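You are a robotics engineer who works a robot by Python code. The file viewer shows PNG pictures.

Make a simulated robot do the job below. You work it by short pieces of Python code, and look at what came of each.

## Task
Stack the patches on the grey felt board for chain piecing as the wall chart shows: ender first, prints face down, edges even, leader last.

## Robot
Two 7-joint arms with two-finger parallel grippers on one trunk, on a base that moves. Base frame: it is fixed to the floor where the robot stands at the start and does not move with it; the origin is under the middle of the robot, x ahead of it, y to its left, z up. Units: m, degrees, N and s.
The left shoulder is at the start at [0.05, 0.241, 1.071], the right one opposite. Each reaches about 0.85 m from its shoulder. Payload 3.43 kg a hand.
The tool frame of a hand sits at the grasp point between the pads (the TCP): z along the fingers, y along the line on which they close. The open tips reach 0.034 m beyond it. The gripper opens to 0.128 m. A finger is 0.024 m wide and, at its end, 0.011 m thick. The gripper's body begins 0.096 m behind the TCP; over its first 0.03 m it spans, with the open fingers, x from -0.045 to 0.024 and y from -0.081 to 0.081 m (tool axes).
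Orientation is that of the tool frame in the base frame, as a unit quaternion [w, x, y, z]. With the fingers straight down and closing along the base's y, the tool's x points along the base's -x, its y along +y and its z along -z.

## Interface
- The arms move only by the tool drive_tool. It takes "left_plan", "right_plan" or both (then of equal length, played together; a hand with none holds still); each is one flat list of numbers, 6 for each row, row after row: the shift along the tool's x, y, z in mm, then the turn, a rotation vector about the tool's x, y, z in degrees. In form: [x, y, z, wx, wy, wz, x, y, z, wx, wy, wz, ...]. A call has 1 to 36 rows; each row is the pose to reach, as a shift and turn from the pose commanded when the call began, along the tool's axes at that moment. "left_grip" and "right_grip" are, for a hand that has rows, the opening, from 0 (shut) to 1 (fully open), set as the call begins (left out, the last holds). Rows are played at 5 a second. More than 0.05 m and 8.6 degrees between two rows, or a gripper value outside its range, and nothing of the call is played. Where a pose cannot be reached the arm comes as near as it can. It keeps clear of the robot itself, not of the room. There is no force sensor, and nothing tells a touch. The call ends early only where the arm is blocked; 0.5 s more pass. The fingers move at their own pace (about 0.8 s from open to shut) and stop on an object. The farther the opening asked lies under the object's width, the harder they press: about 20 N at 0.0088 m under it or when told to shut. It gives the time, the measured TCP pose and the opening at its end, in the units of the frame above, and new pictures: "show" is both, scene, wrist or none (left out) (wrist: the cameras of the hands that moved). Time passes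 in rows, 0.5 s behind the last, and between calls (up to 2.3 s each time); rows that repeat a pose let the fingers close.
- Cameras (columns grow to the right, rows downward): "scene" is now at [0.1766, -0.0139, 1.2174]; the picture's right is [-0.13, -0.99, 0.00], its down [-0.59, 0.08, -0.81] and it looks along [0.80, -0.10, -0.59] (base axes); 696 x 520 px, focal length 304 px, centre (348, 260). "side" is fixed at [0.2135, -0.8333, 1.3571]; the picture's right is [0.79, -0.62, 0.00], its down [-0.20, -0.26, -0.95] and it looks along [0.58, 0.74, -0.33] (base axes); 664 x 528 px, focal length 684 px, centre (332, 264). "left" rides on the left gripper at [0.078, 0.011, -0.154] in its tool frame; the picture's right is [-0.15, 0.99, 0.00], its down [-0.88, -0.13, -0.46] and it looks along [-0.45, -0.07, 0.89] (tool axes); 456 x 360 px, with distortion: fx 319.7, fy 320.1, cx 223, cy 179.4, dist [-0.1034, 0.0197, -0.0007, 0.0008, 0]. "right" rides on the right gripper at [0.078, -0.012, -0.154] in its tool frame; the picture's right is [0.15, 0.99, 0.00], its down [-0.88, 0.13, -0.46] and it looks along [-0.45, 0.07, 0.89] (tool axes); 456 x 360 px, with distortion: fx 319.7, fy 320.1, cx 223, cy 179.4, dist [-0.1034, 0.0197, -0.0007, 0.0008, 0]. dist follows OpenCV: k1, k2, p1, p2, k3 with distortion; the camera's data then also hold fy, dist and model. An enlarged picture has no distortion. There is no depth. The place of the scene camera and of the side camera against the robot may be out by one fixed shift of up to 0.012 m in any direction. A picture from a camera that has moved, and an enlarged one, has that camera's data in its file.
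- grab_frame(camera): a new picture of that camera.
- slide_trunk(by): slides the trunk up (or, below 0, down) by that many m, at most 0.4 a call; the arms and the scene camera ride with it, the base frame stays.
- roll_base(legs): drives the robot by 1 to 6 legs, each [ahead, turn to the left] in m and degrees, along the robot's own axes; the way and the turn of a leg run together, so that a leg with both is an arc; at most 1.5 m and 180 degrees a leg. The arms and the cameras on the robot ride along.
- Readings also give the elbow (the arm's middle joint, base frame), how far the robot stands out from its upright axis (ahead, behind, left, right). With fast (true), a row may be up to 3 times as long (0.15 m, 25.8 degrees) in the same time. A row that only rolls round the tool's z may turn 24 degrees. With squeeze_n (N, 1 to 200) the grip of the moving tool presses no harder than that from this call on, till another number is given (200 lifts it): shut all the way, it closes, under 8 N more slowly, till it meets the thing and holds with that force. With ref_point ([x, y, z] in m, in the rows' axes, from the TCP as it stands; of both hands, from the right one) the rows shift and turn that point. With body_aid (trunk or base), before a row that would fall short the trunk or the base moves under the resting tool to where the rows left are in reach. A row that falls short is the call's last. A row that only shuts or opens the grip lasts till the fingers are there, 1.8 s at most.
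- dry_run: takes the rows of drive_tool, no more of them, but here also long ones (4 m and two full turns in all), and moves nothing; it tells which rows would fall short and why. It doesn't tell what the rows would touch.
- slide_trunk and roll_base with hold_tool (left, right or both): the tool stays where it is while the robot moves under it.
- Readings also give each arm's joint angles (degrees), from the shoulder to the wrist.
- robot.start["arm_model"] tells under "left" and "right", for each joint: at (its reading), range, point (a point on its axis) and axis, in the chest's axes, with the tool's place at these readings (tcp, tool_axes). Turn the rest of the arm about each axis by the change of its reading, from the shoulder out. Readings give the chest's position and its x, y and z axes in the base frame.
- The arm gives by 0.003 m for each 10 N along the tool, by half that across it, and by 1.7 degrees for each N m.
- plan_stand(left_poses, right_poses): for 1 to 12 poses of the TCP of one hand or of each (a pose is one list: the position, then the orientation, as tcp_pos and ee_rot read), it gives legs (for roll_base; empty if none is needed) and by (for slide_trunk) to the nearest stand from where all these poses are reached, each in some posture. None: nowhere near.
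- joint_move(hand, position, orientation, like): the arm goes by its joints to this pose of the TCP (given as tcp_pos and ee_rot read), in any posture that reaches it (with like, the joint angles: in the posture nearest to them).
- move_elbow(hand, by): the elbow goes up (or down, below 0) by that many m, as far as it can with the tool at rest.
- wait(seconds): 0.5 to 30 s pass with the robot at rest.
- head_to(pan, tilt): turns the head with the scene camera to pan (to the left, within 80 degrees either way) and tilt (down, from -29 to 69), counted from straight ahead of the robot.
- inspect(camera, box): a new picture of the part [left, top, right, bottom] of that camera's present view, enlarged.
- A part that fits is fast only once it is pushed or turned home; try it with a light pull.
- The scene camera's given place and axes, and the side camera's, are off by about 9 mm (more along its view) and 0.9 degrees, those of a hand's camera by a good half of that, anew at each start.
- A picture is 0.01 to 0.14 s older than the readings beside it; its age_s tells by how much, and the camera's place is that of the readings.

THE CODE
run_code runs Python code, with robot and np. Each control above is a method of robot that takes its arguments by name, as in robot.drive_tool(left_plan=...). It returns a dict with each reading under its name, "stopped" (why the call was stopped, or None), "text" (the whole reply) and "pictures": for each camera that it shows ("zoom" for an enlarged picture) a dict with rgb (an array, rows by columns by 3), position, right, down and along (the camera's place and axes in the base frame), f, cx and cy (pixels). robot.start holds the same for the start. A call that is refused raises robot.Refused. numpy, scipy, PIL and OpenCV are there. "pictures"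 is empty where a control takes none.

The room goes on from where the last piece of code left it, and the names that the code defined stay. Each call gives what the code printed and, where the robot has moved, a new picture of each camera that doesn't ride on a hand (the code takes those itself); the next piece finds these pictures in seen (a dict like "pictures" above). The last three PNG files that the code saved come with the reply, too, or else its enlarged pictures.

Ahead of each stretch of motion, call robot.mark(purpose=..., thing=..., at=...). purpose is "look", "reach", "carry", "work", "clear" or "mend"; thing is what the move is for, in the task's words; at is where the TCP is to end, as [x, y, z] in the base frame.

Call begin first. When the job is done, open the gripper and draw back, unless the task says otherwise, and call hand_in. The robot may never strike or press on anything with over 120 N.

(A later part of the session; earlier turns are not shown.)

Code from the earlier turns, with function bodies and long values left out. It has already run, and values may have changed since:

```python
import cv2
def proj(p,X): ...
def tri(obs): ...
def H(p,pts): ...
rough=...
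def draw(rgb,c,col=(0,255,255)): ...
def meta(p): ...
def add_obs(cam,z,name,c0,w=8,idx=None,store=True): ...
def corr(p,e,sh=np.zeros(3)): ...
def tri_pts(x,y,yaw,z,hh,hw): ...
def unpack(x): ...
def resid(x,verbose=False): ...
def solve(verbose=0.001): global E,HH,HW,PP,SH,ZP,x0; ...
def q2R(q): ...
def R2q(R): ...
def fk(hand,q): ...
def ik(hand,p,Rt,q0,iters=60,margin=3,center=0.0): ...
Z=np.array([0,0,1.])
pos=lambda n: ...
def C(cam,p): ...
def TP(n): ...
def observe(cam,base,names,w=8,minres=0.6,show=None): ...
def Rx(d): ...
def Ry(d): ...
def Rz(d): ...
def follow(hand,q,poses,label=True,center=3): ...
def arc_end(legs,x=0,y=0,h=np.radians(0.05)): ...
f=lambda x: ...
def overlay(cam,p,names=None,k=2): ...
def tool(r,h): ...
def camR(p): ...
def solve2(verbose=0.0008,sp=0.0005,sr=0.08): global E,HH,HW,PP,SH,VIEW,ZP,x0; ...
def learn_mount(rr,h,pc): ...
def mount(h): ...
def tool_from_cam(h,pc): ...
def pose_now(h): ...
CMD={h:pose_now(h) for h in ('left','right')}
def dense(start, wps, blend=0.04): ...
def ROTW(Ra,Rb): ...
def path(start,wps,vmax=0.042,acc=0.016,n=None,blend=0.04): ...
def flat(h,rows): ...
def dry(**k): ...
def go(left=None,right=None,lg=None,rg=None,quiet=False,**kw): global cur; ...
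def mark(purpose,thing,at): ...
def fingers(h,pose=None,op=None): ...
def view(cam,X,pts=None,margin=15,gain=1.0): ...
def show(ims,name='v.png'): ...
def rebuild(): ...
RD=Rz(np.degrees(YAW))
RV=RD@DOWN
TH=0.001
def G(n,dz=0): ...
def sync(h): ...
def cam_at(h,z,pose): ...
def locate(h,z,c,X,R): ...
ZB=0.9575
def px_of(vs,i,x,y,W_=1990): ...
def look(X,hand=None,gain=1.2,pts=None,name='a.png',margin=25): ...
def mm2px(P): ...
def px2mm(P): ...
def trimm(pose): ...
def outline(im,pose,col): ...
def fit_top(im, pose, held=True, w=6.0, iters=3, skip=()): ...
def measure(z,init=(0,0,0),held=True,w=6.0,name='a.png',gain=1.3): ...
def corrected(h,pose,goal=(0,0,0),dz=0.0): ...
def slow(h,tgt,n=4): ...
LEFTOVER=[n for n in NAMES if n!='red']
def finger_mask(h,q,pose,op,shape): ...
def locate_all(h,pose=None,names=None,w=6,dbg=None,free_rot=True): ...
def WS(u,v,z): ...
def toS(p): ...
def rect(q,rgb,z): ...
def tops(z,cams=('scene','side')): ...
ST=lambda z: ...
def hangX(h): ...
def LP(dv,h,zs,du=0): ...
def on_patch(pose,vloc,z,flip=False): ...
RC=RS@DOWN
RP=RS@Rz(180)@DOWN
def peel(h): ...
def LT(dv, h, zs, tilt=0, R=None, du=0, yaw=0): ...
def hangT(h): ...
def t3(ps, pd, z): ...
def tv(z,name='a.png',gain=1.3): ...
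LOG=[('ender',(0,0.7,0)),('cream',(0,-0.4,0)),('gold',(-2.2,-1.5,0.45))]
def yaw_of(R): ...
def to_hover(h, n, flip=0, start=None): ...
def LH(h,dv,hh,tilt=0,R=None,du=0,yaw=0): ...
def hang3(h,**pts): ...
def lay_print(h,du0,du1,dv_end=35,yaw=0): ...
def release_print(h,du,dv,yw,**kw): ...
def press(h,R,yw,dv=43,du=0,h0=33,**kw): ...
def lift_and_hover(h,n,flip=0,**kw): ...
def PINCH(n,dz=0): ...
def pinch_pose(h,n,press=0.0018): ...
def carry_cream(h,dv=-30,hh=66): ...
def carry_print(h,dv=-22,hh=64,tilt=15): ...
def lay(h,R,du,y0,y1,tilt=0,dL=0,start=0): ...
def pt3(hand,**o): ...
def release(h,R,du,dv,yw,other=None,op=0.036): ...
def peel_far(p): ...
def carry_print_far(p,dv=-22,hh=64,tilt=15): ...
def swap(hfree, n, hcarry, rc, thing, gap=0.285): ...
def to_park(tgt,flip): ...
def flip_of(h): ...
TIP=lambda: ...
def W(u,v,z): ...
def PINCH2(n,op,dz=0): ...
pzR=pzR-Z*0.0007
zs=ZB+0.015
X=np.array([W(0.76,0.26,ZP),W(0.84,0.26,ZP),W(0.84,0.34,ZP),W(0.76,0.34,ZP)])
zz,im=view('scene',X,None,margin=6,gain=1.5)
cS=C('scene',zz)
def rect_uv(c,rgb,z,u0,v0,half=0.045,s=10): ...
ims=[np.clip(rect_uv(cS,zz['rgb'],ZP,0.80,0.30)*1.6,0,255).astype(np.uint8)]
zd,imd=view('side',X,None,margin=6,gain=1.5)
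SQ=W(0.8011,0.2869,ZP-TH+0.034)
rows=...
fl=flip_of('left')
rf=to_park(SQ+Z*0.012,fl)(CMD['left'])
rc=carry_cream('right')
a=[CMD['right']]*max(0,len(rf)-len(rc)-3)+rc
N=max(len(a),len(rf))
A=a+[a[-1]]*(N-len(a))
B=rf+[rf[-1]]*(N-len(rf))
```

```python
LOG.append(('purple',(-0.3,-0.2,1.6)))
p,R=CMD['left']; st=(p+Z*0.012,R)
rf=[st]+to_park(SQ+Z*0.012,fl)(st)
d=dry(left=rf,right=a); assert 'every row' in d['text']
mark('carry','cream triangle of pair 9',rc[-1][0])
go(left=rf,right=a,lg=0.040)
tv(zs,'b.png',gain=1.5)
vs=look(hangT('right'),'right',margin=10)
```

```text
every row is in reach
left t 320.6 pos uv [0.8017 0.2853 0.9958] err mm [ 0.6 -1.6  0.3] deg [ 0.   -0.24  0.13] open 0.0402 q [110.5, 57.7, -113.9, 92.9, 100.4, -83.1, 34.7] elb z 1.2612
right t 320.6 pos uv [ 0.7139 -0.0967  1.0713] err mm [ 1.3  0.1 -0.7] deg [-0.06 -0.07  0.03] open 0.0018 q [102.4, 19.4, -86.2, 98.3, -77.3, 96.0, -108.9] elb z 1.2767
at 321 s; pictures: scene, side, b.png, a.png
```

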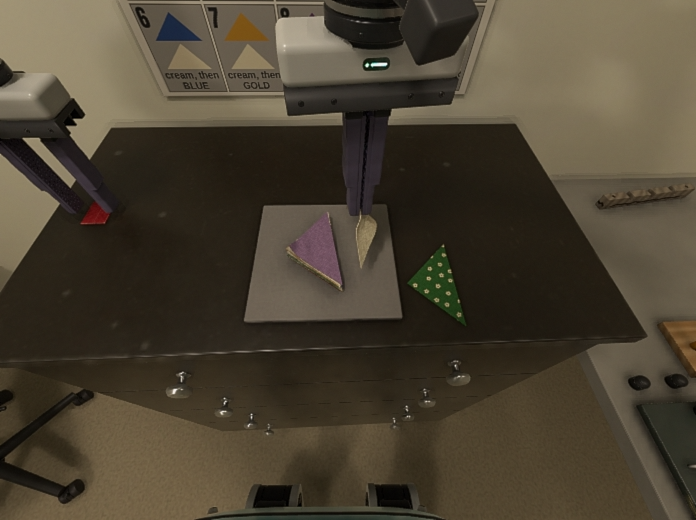

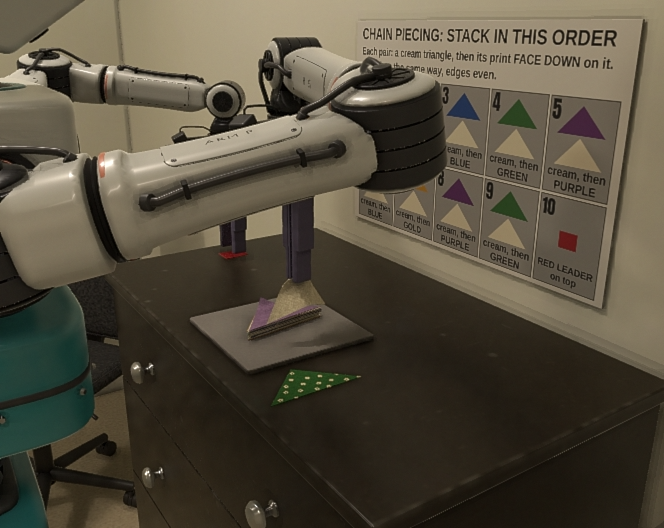

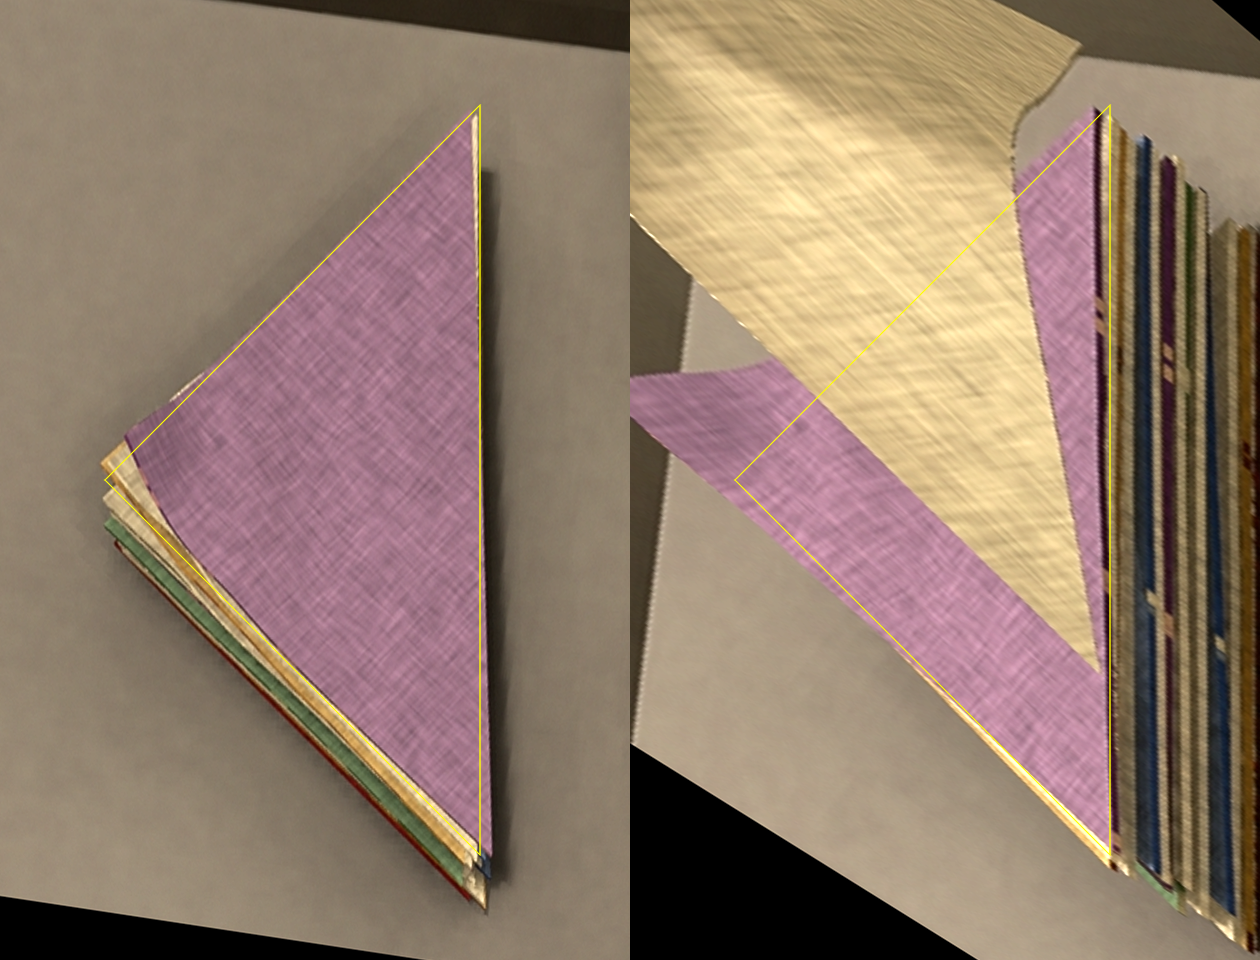

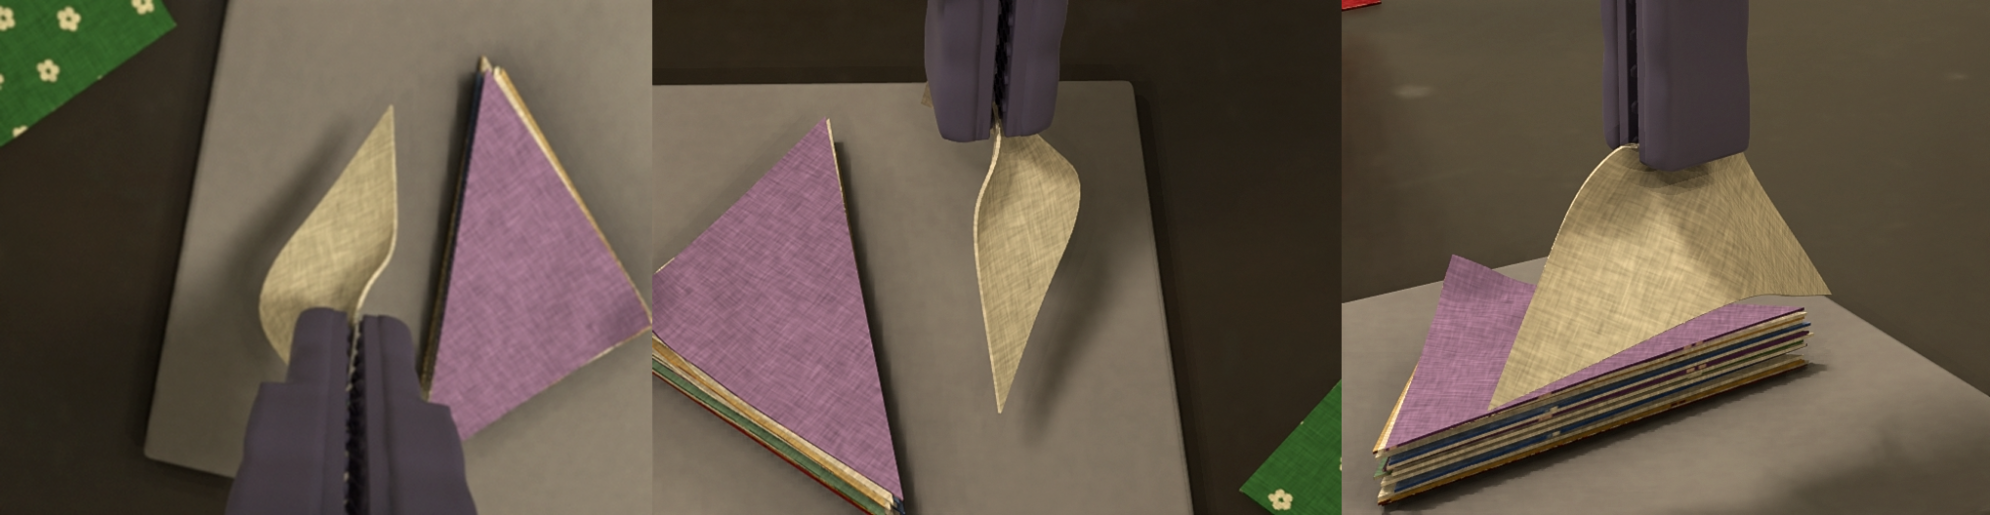

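```python
hang3('right',near={'s':(999,413),'d':(1490,410),'h':(391,106)},far={'d':(1831,294),'s':(921,100)},mid={'s':(1080,193),'h':(260,302)})
seq=((-27,59,4),(-22,51,8),(-16,44,11),(-8,39,12),(0,34,11),(7,29,9),(13,24,6),(19,19.5,4),(24,16,2),(27,14.5,0))
rows=[LH('right',dv,hh,t,RC,-0.4,-1) for dv,hh,t in seq]
d=dry(right=rows); assert 'every row' in d['text']
mark('carry','cream triangle of pair 9',LH('right',36,14,0,RC)[0])
go(right=rows)
tv(zs+0.001,gain=1.3)
```

```text
near [-50.8   3.9 -51. ] dist 72 res [0.5 0.5 0.3]
far [ 49.4   6.5 -50.6] dist 71 res [0.1 0.1]
mid [  1.1 -24.3 -37.6] dist 45 res [1.1 1.1]
every row is in reach
right t 323.1 pos uv [ 0.7083 -0.0379  1.021 ] err mm [2.4 2.2 0.5] deg [ 0.05 -0.22 -0.03] open 0.002 q [98.8, 10.0, -90.7, 94.4, -81.5, 90.1, -103.4] elb z 1.2511
at 323 s; pictures: scene, side, a.png
```

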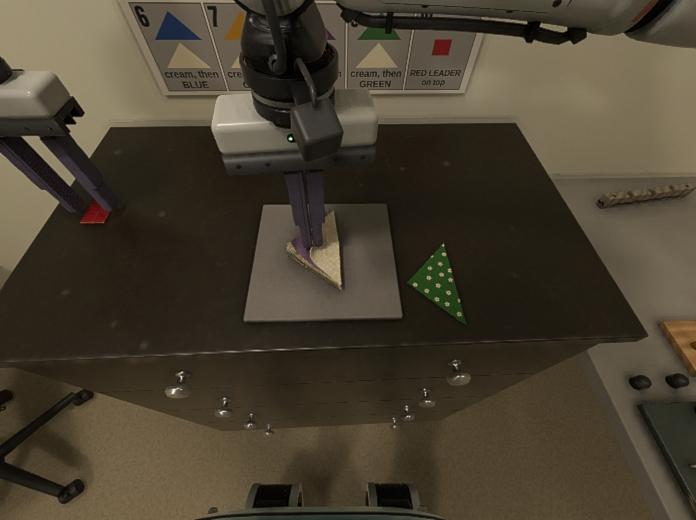

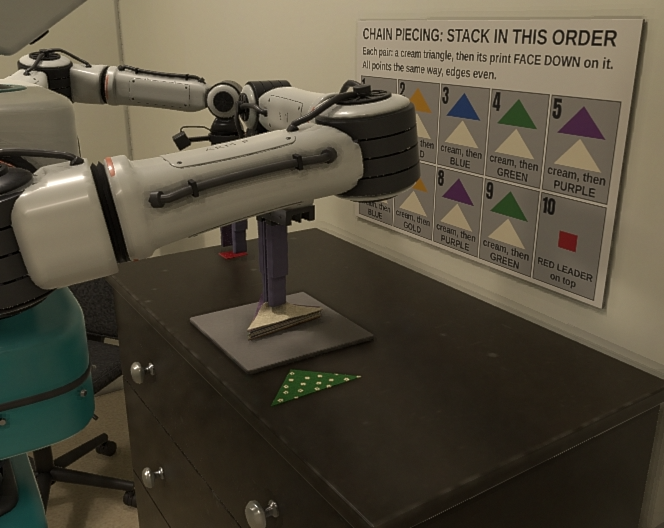

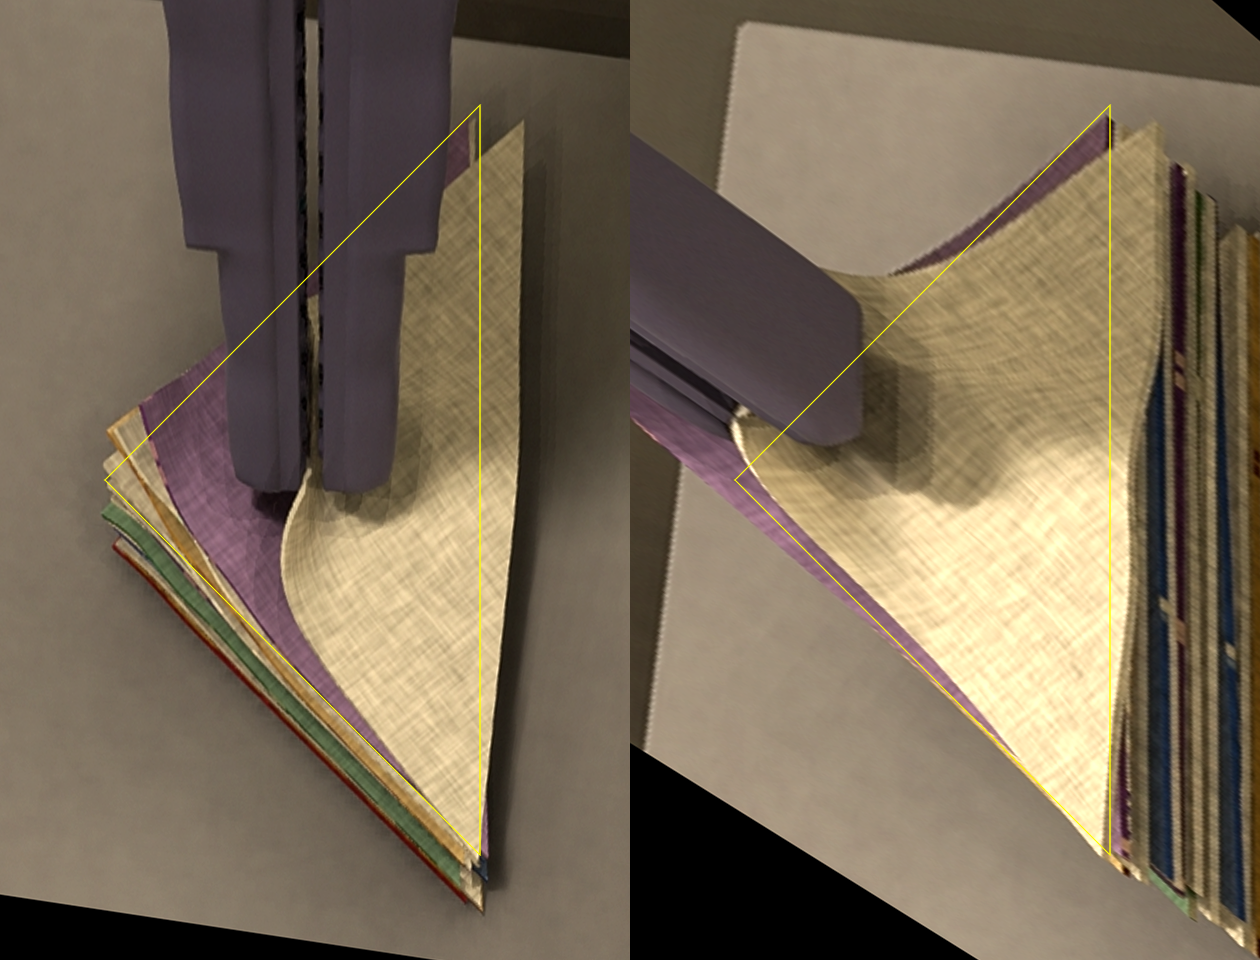

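```python
go(right=[LH('right',dv,14.3,0,RC,du,yw) for dv,du,yw in ((28.7,-0.8,1),(31,-1.1,2.5),(33,-1.2,3),(34.2,-1.2,3))])
tv(zs+0.001,gain=1.3)
```

```text
right t 324.0 pos uv [ 0.706  -0.0326  1.0203] err mm [ 1.8  0.5 -0. ] deg [-0.04 -0.24 -0.15] open 0.002 q [98.6, 9.0, -90.5, 94.0, -81.7, 90.2, -106.7] elb z 1.2497
at 324 s; pictures: scene, side, a.png
```

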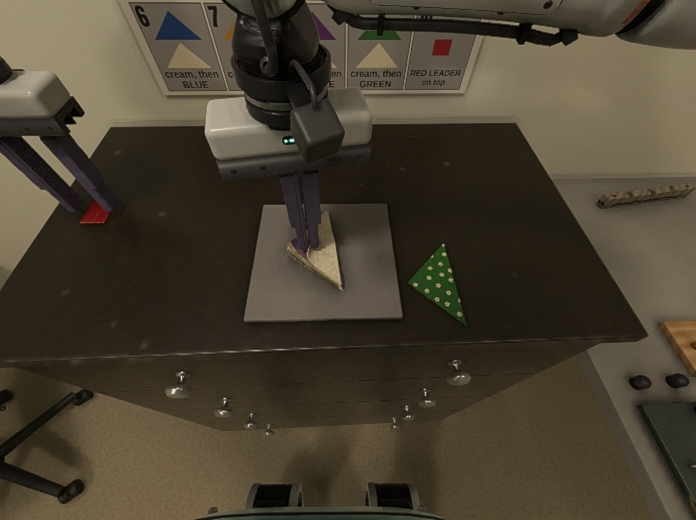

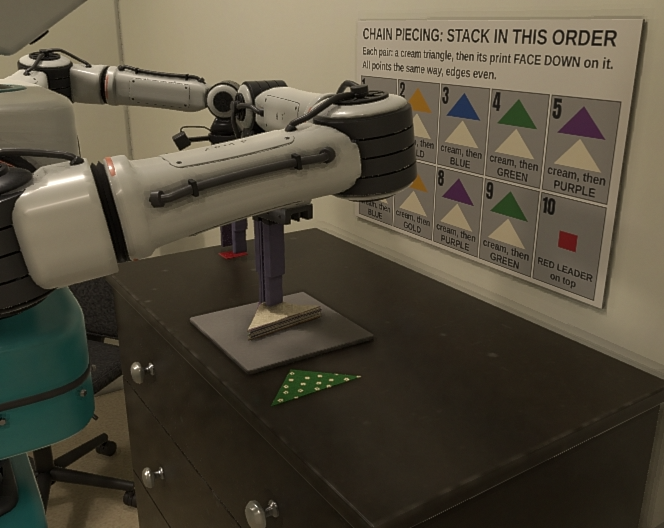

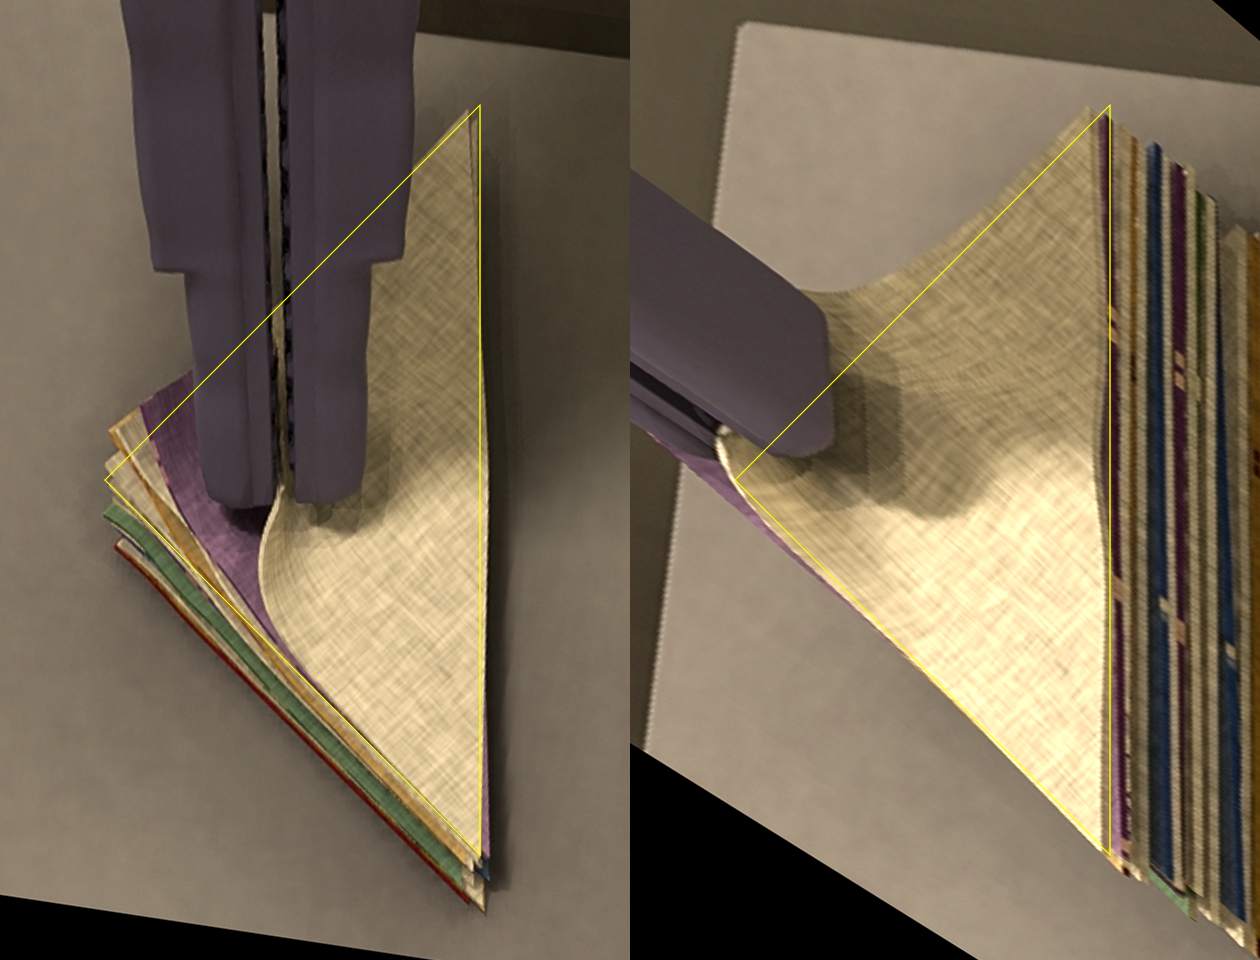

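```python
go(right=[LH('right',35.6,14.3,0,RC,-1.0,2.5),LH('right',36.5,14.3,0,RC,-0.9,2)],quiet=True)
tv(zs+0.001,'c.png',gain=1.3)
mark('clear','cream triangle of pair 9',LH('right',41,41,0,RC)[0])
release('right',RC,-0.9,36.5,2,op=0.0285)
zs=ZB+0.016
tv(zs,'b.png'); vs=look(ST(zs),'right')
```

```text
right t 326.4 pos uv [ 0.7064 -0.026   1.0466] err mm [ 2.7 -0.2 -0.4] deg [-0.07 -0.32  0.01] open 0.029 q [100.9, 7.3, -88.4, 91.5, -79.3, 92.7, -106.0] elb z 1.2655
at 326 s; pictures: scene, side, c.png, b.png, a.png
```

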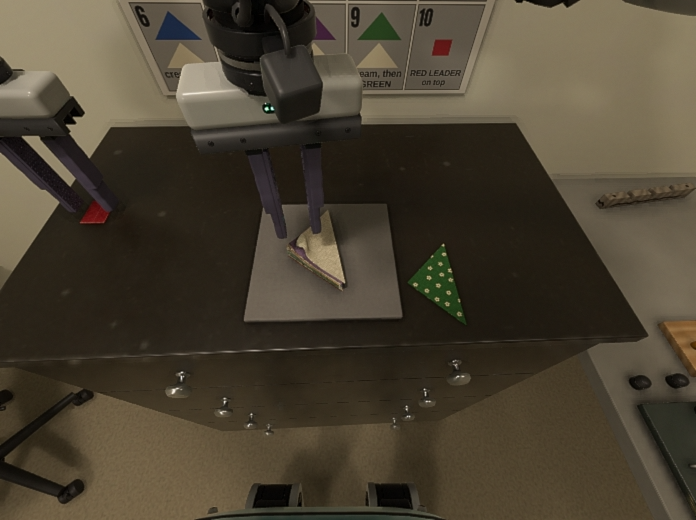

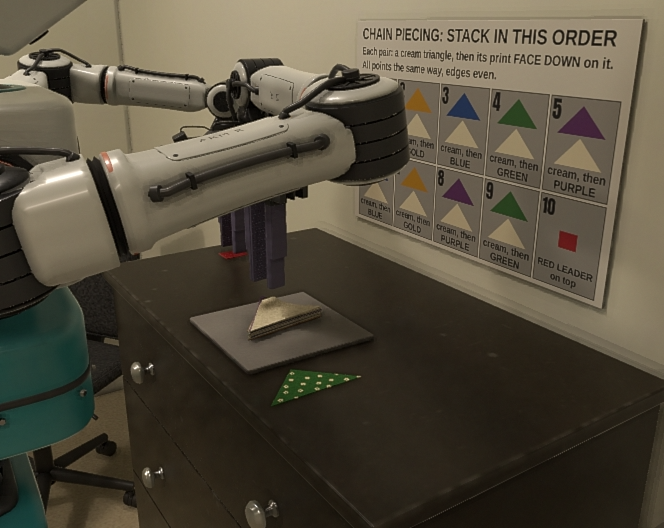

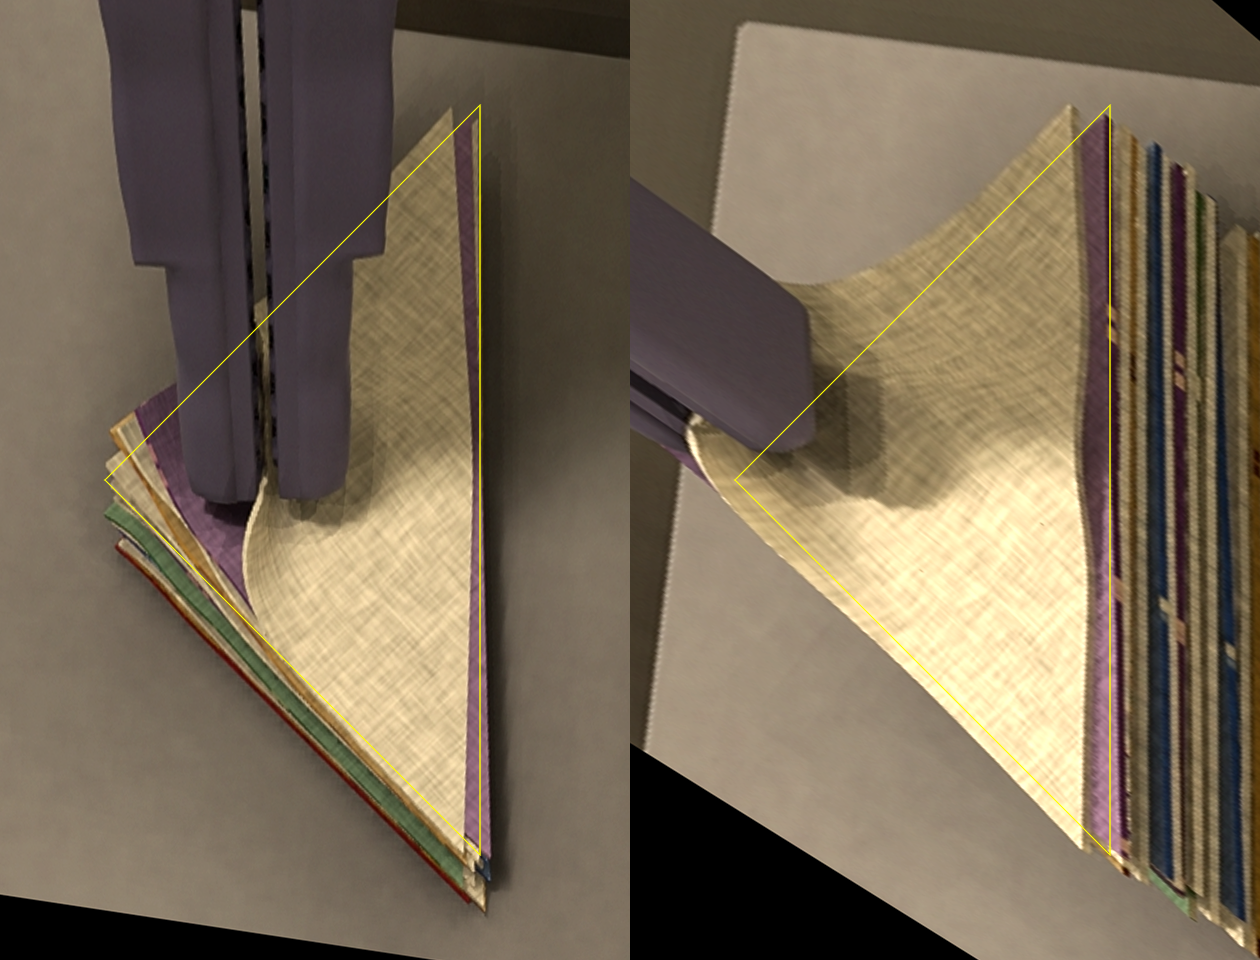

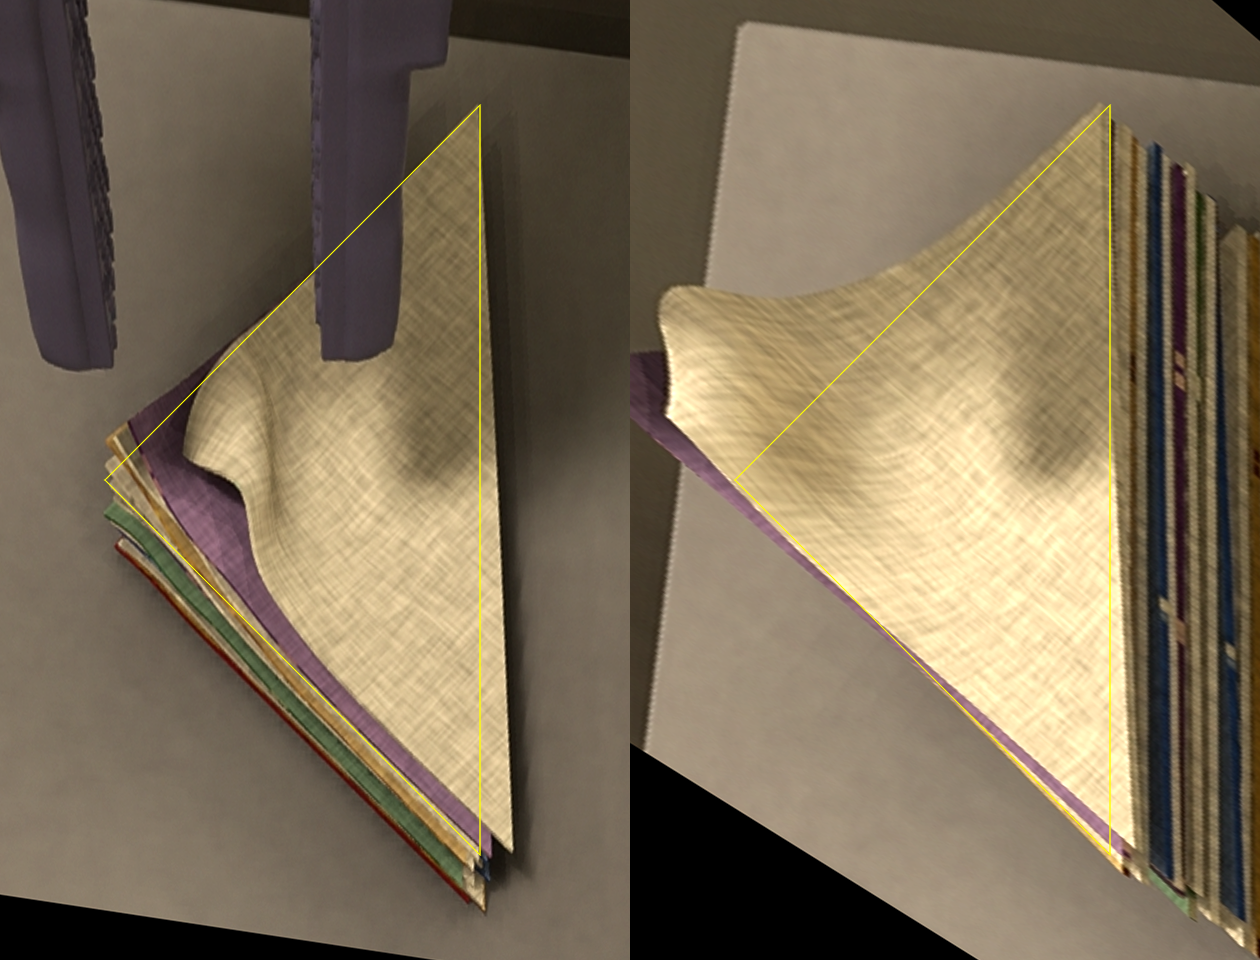

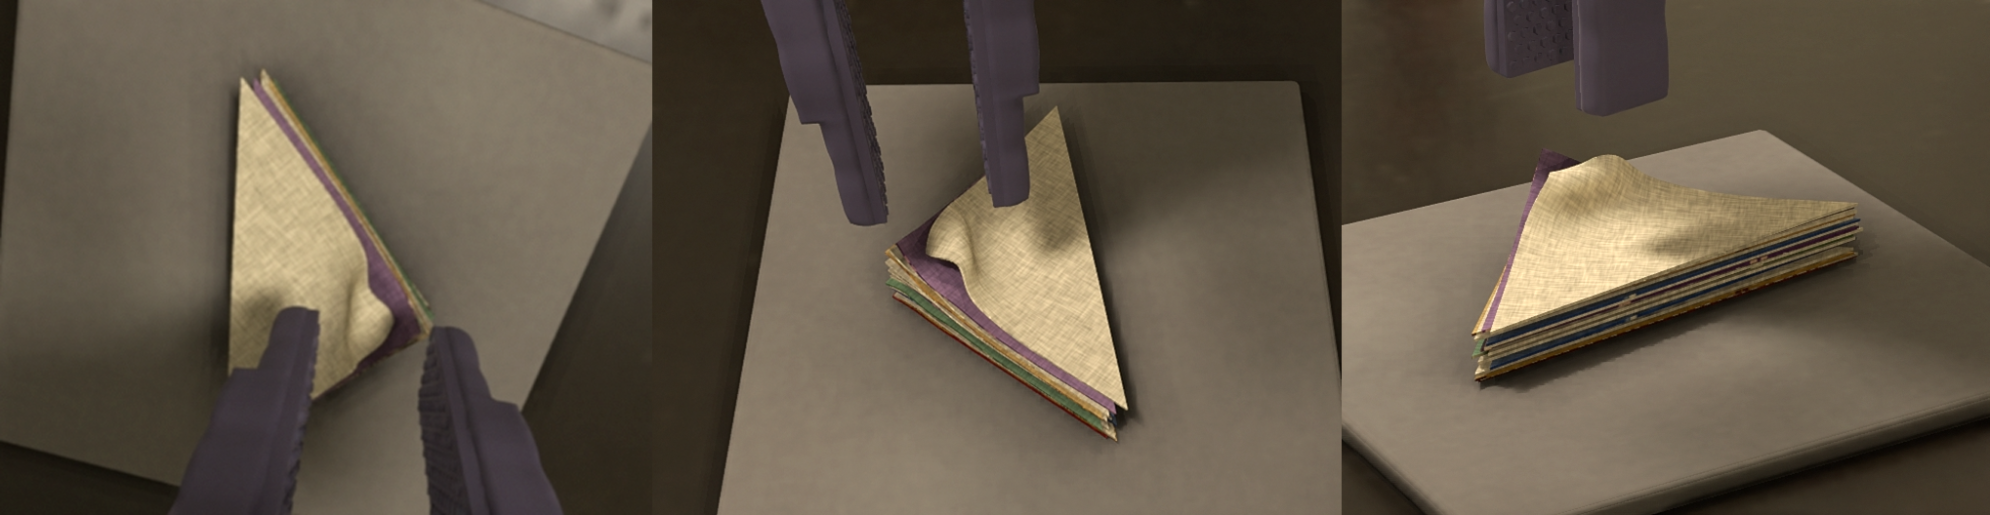

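```python
vs=look(np.array([WS(0,0.06,zs),WS(0,0.04,zs+0.02),WS(-0.02,0.028,zs),WS(0.02,0.028,zs)]),'right',margin=4,name='c.png',gain=1.3)
z_,im=view('left',np.array([WS(0,0.06,zs),WS(0,0.04,zs+0.02),WS(-0.02,0.028,zs),WS(0.02,0.028,zs)]),None,margin=10,gain=1.3) if False else (None,None)
im=vs[1][1]; show([cv2.resize(im[130:340,170:440],None,fx=4,fy=4,interpolation=cv2.INTER_CUBIC)],'a.png')
```

```text
at 326 s; pictures: c.png, a.png
```

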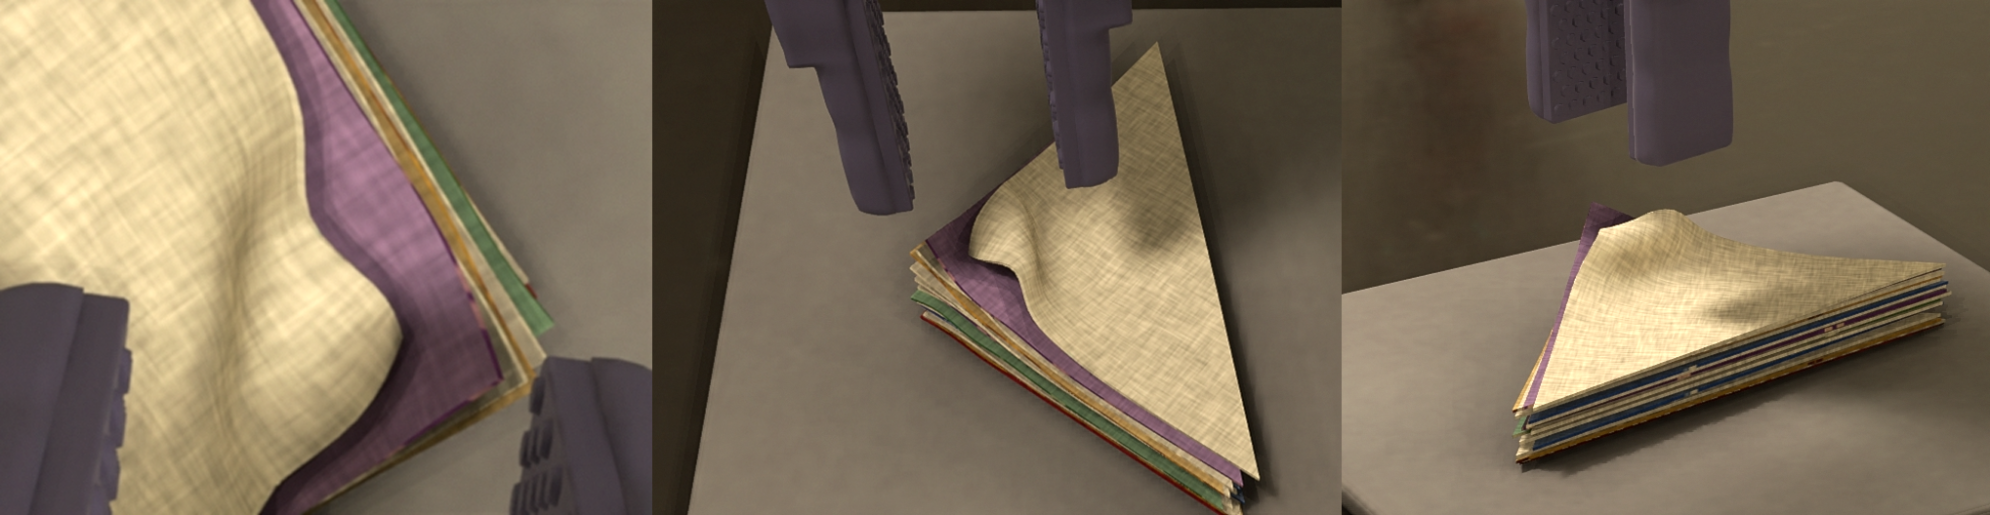

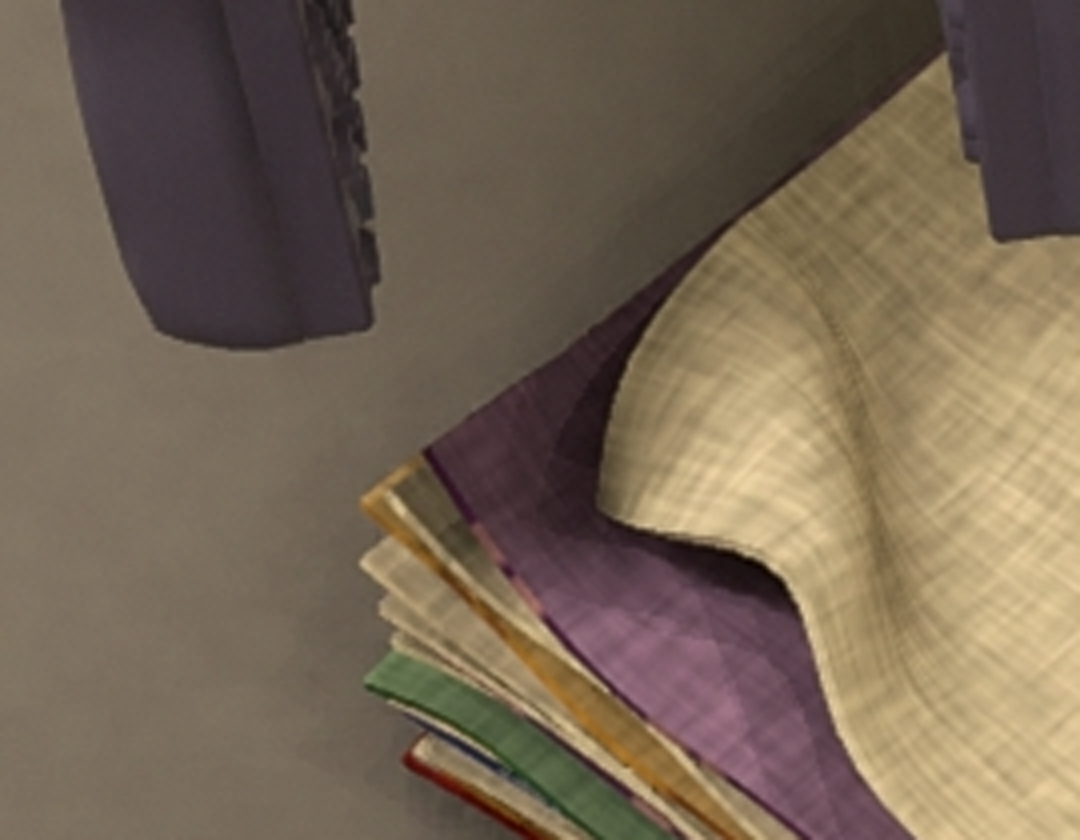

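```python
pt3('right',h=(402,337),s=(971,257))
pt3('right',h=(310,215),s=(1017,273),d=(1600,229))
pt3('right',h=(500,382),s=(927,243),d=(1594,203))
pt3('right',h=(275,485),s=(1003,185))
pt3('right',h=(300,345),s=(1003,222),d=(1668,209))
```

```text
[-1.7 48.9  6.9] [0.4 0.4]
[-13.8  38.8  16.7] [0.4 0.9 1. ]
[-2.4 57.1 15.2] [0.3 0.6 0.4]
[10.2 40.1 15.4] [0.3 0.3]
[ 1.3 39.4 16. ] [3.8 1.8 5.5]
at 326 s; pictures: none, as the robot has not moved
```

```python
mark('work','cream triangle of pair 9: smooth its point flat',LH('right',38,2,0,RC)[0])
rows=[LH('right',a,b,0,RC,c,y) for a,b,c,y in ((41.5,38,-1,2),(42,32,-1,2),(42,25,-1,2),(42,18.5,-1,2),(40.3,14.5,-1,2),(38.6,10.5,-1,2),(37.8,6.5,-1,2),(37.8,3.5,-1,2),(38.2,1.8,-1,2))]
go(right=rows,rg=0.0)
m=measure(zs+0.001,(0,-5,2),w=5,gain=1.3)
vs=look(np.array([WS(0,0.06,zs),WS(0,0.04,zs+0.02),WS(-0.02,0.028,zs),WS(0.02,0.028,zs)]),'right',margin=10,name='c.png',gain=1.3)
```

```text
right t 328.5 pos uv [ 0.705  -0.0288  1.009 ] err mm [1.  0.3 0.2] deg [ 0.02 -0.24 -0.09] open 0.0 q [97.5, 8.2, -91.2, 93.6, -82.9, 89.4, -105.5] elb z 1.247
scene u,v,yaw [-1.14 -0.52  0.85] inliers [0.5, 1.0, 1.0]
side u,v,yaw [-4.46 -5.86  0.96] inliers [0.8, 1.0, 0.87]
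at 329 s; pictures: scene, side, a.png, c.png
```

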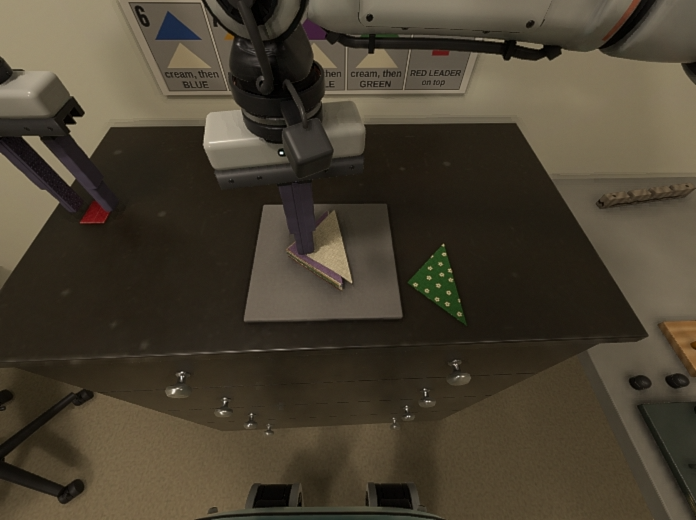

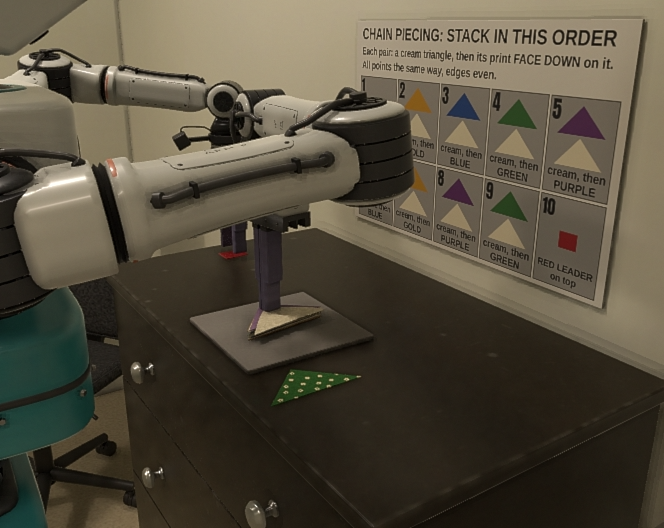

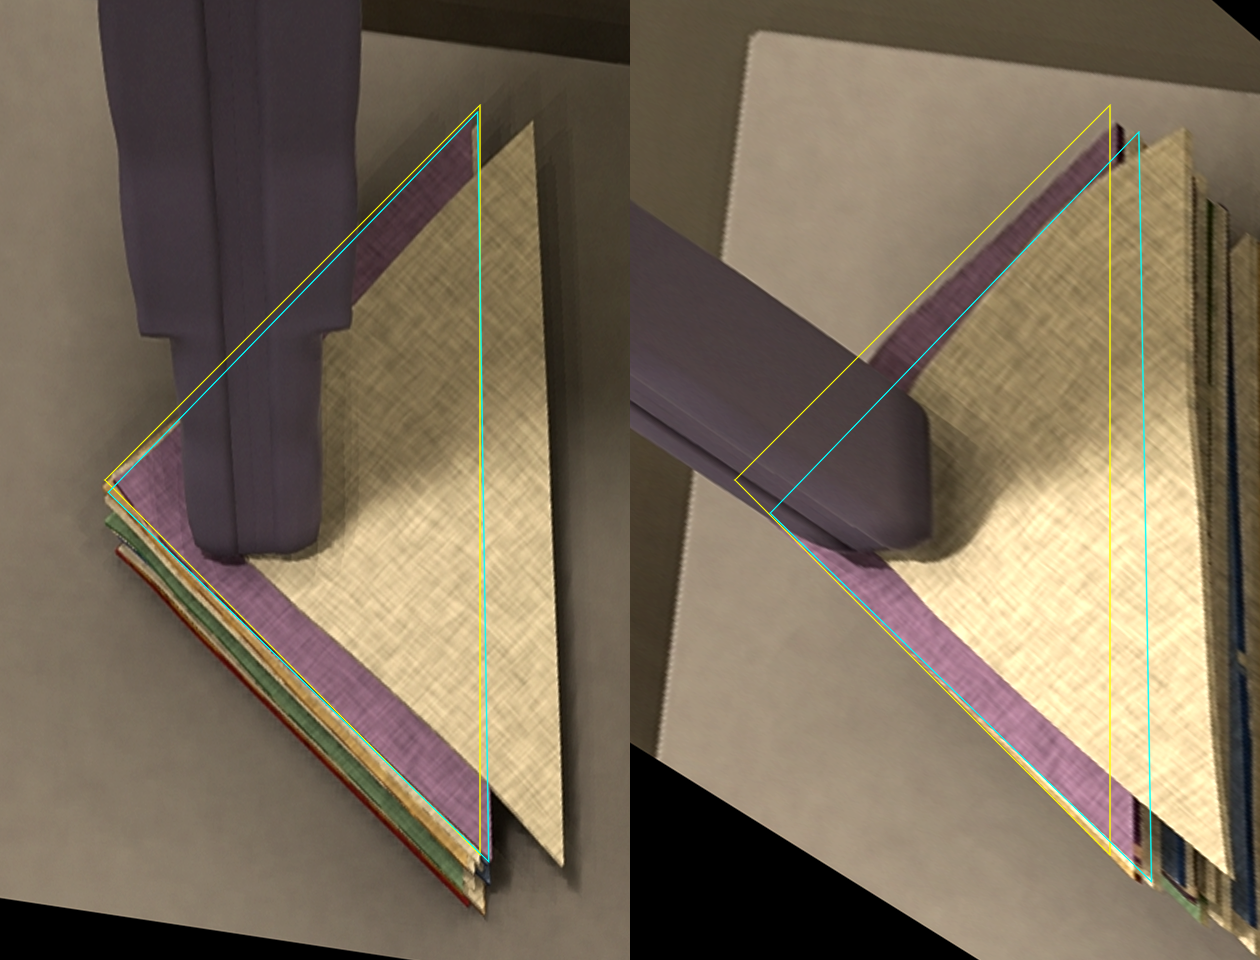

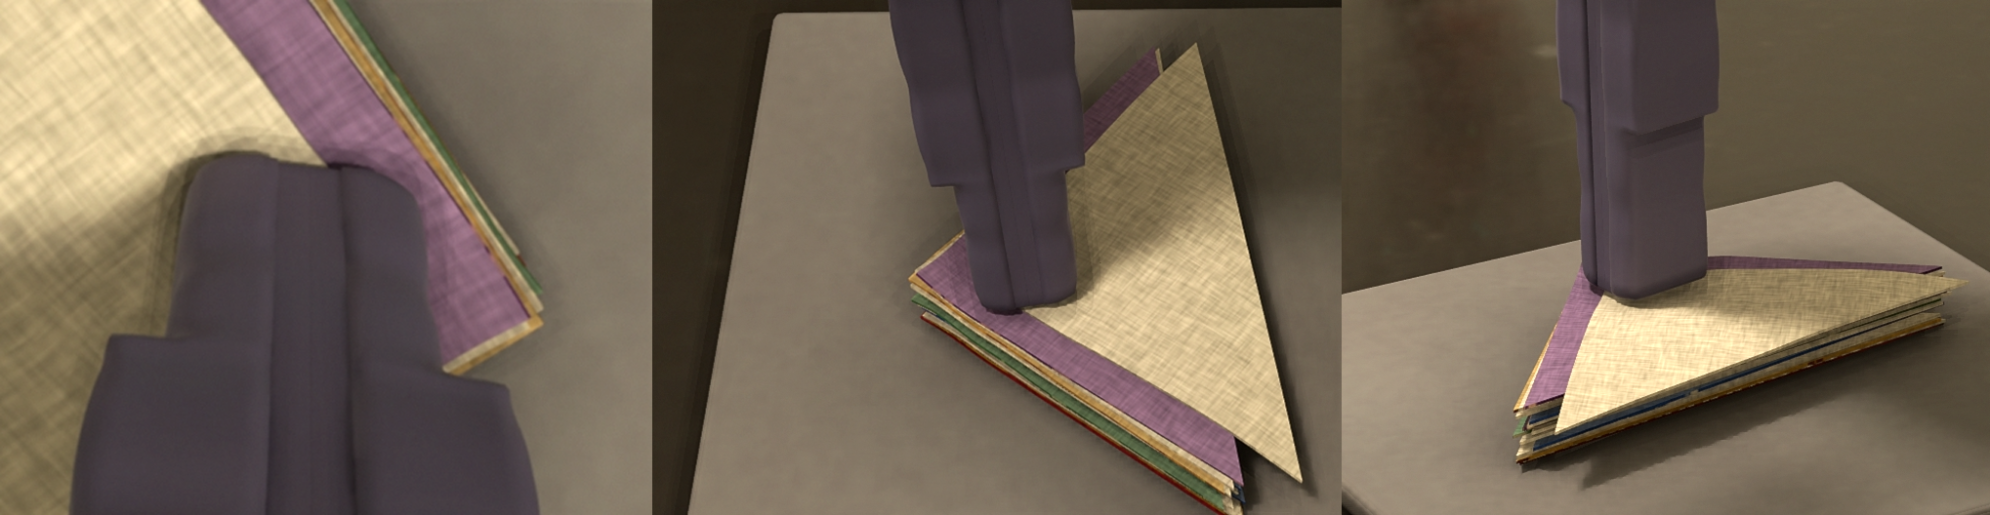

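```python
mark('mend','cream triangle of pair 9',LH('right',49.5,1.6,0,RC)[0])
go(right=[LH('right',a,b,0,RC,c,y) for a,b,c,y in ((39.8,1.6,-0.7,1.6),(42.2,1.6,-0.2,1.1),(44.2,1.6,0.2,0.7))])
m=measure(zs+0.001,(0,-6,1),w=3,gain=1.3)
```

```text
right t 329.4 pos uv [ 0.7065 -0.0233  1.0076] err mm [ 2.  -0.3 -1. ] deg [-0.19 -0.24  0.04] open 0.0 q [97.4, 7.1, -91.3, 92.4, -82.8, 89.4, -104.2] elb z 1.244
scene u,v,yaw [-0.35 -6.1   1.3 ] inliers [1.0, 1.0, 1.0]
side u,v,yaw [-1.24 -6.85  2.16] inliers [0.83, 1.0, 0.75]
at 329 s; pictures: scene, side, a.png
```

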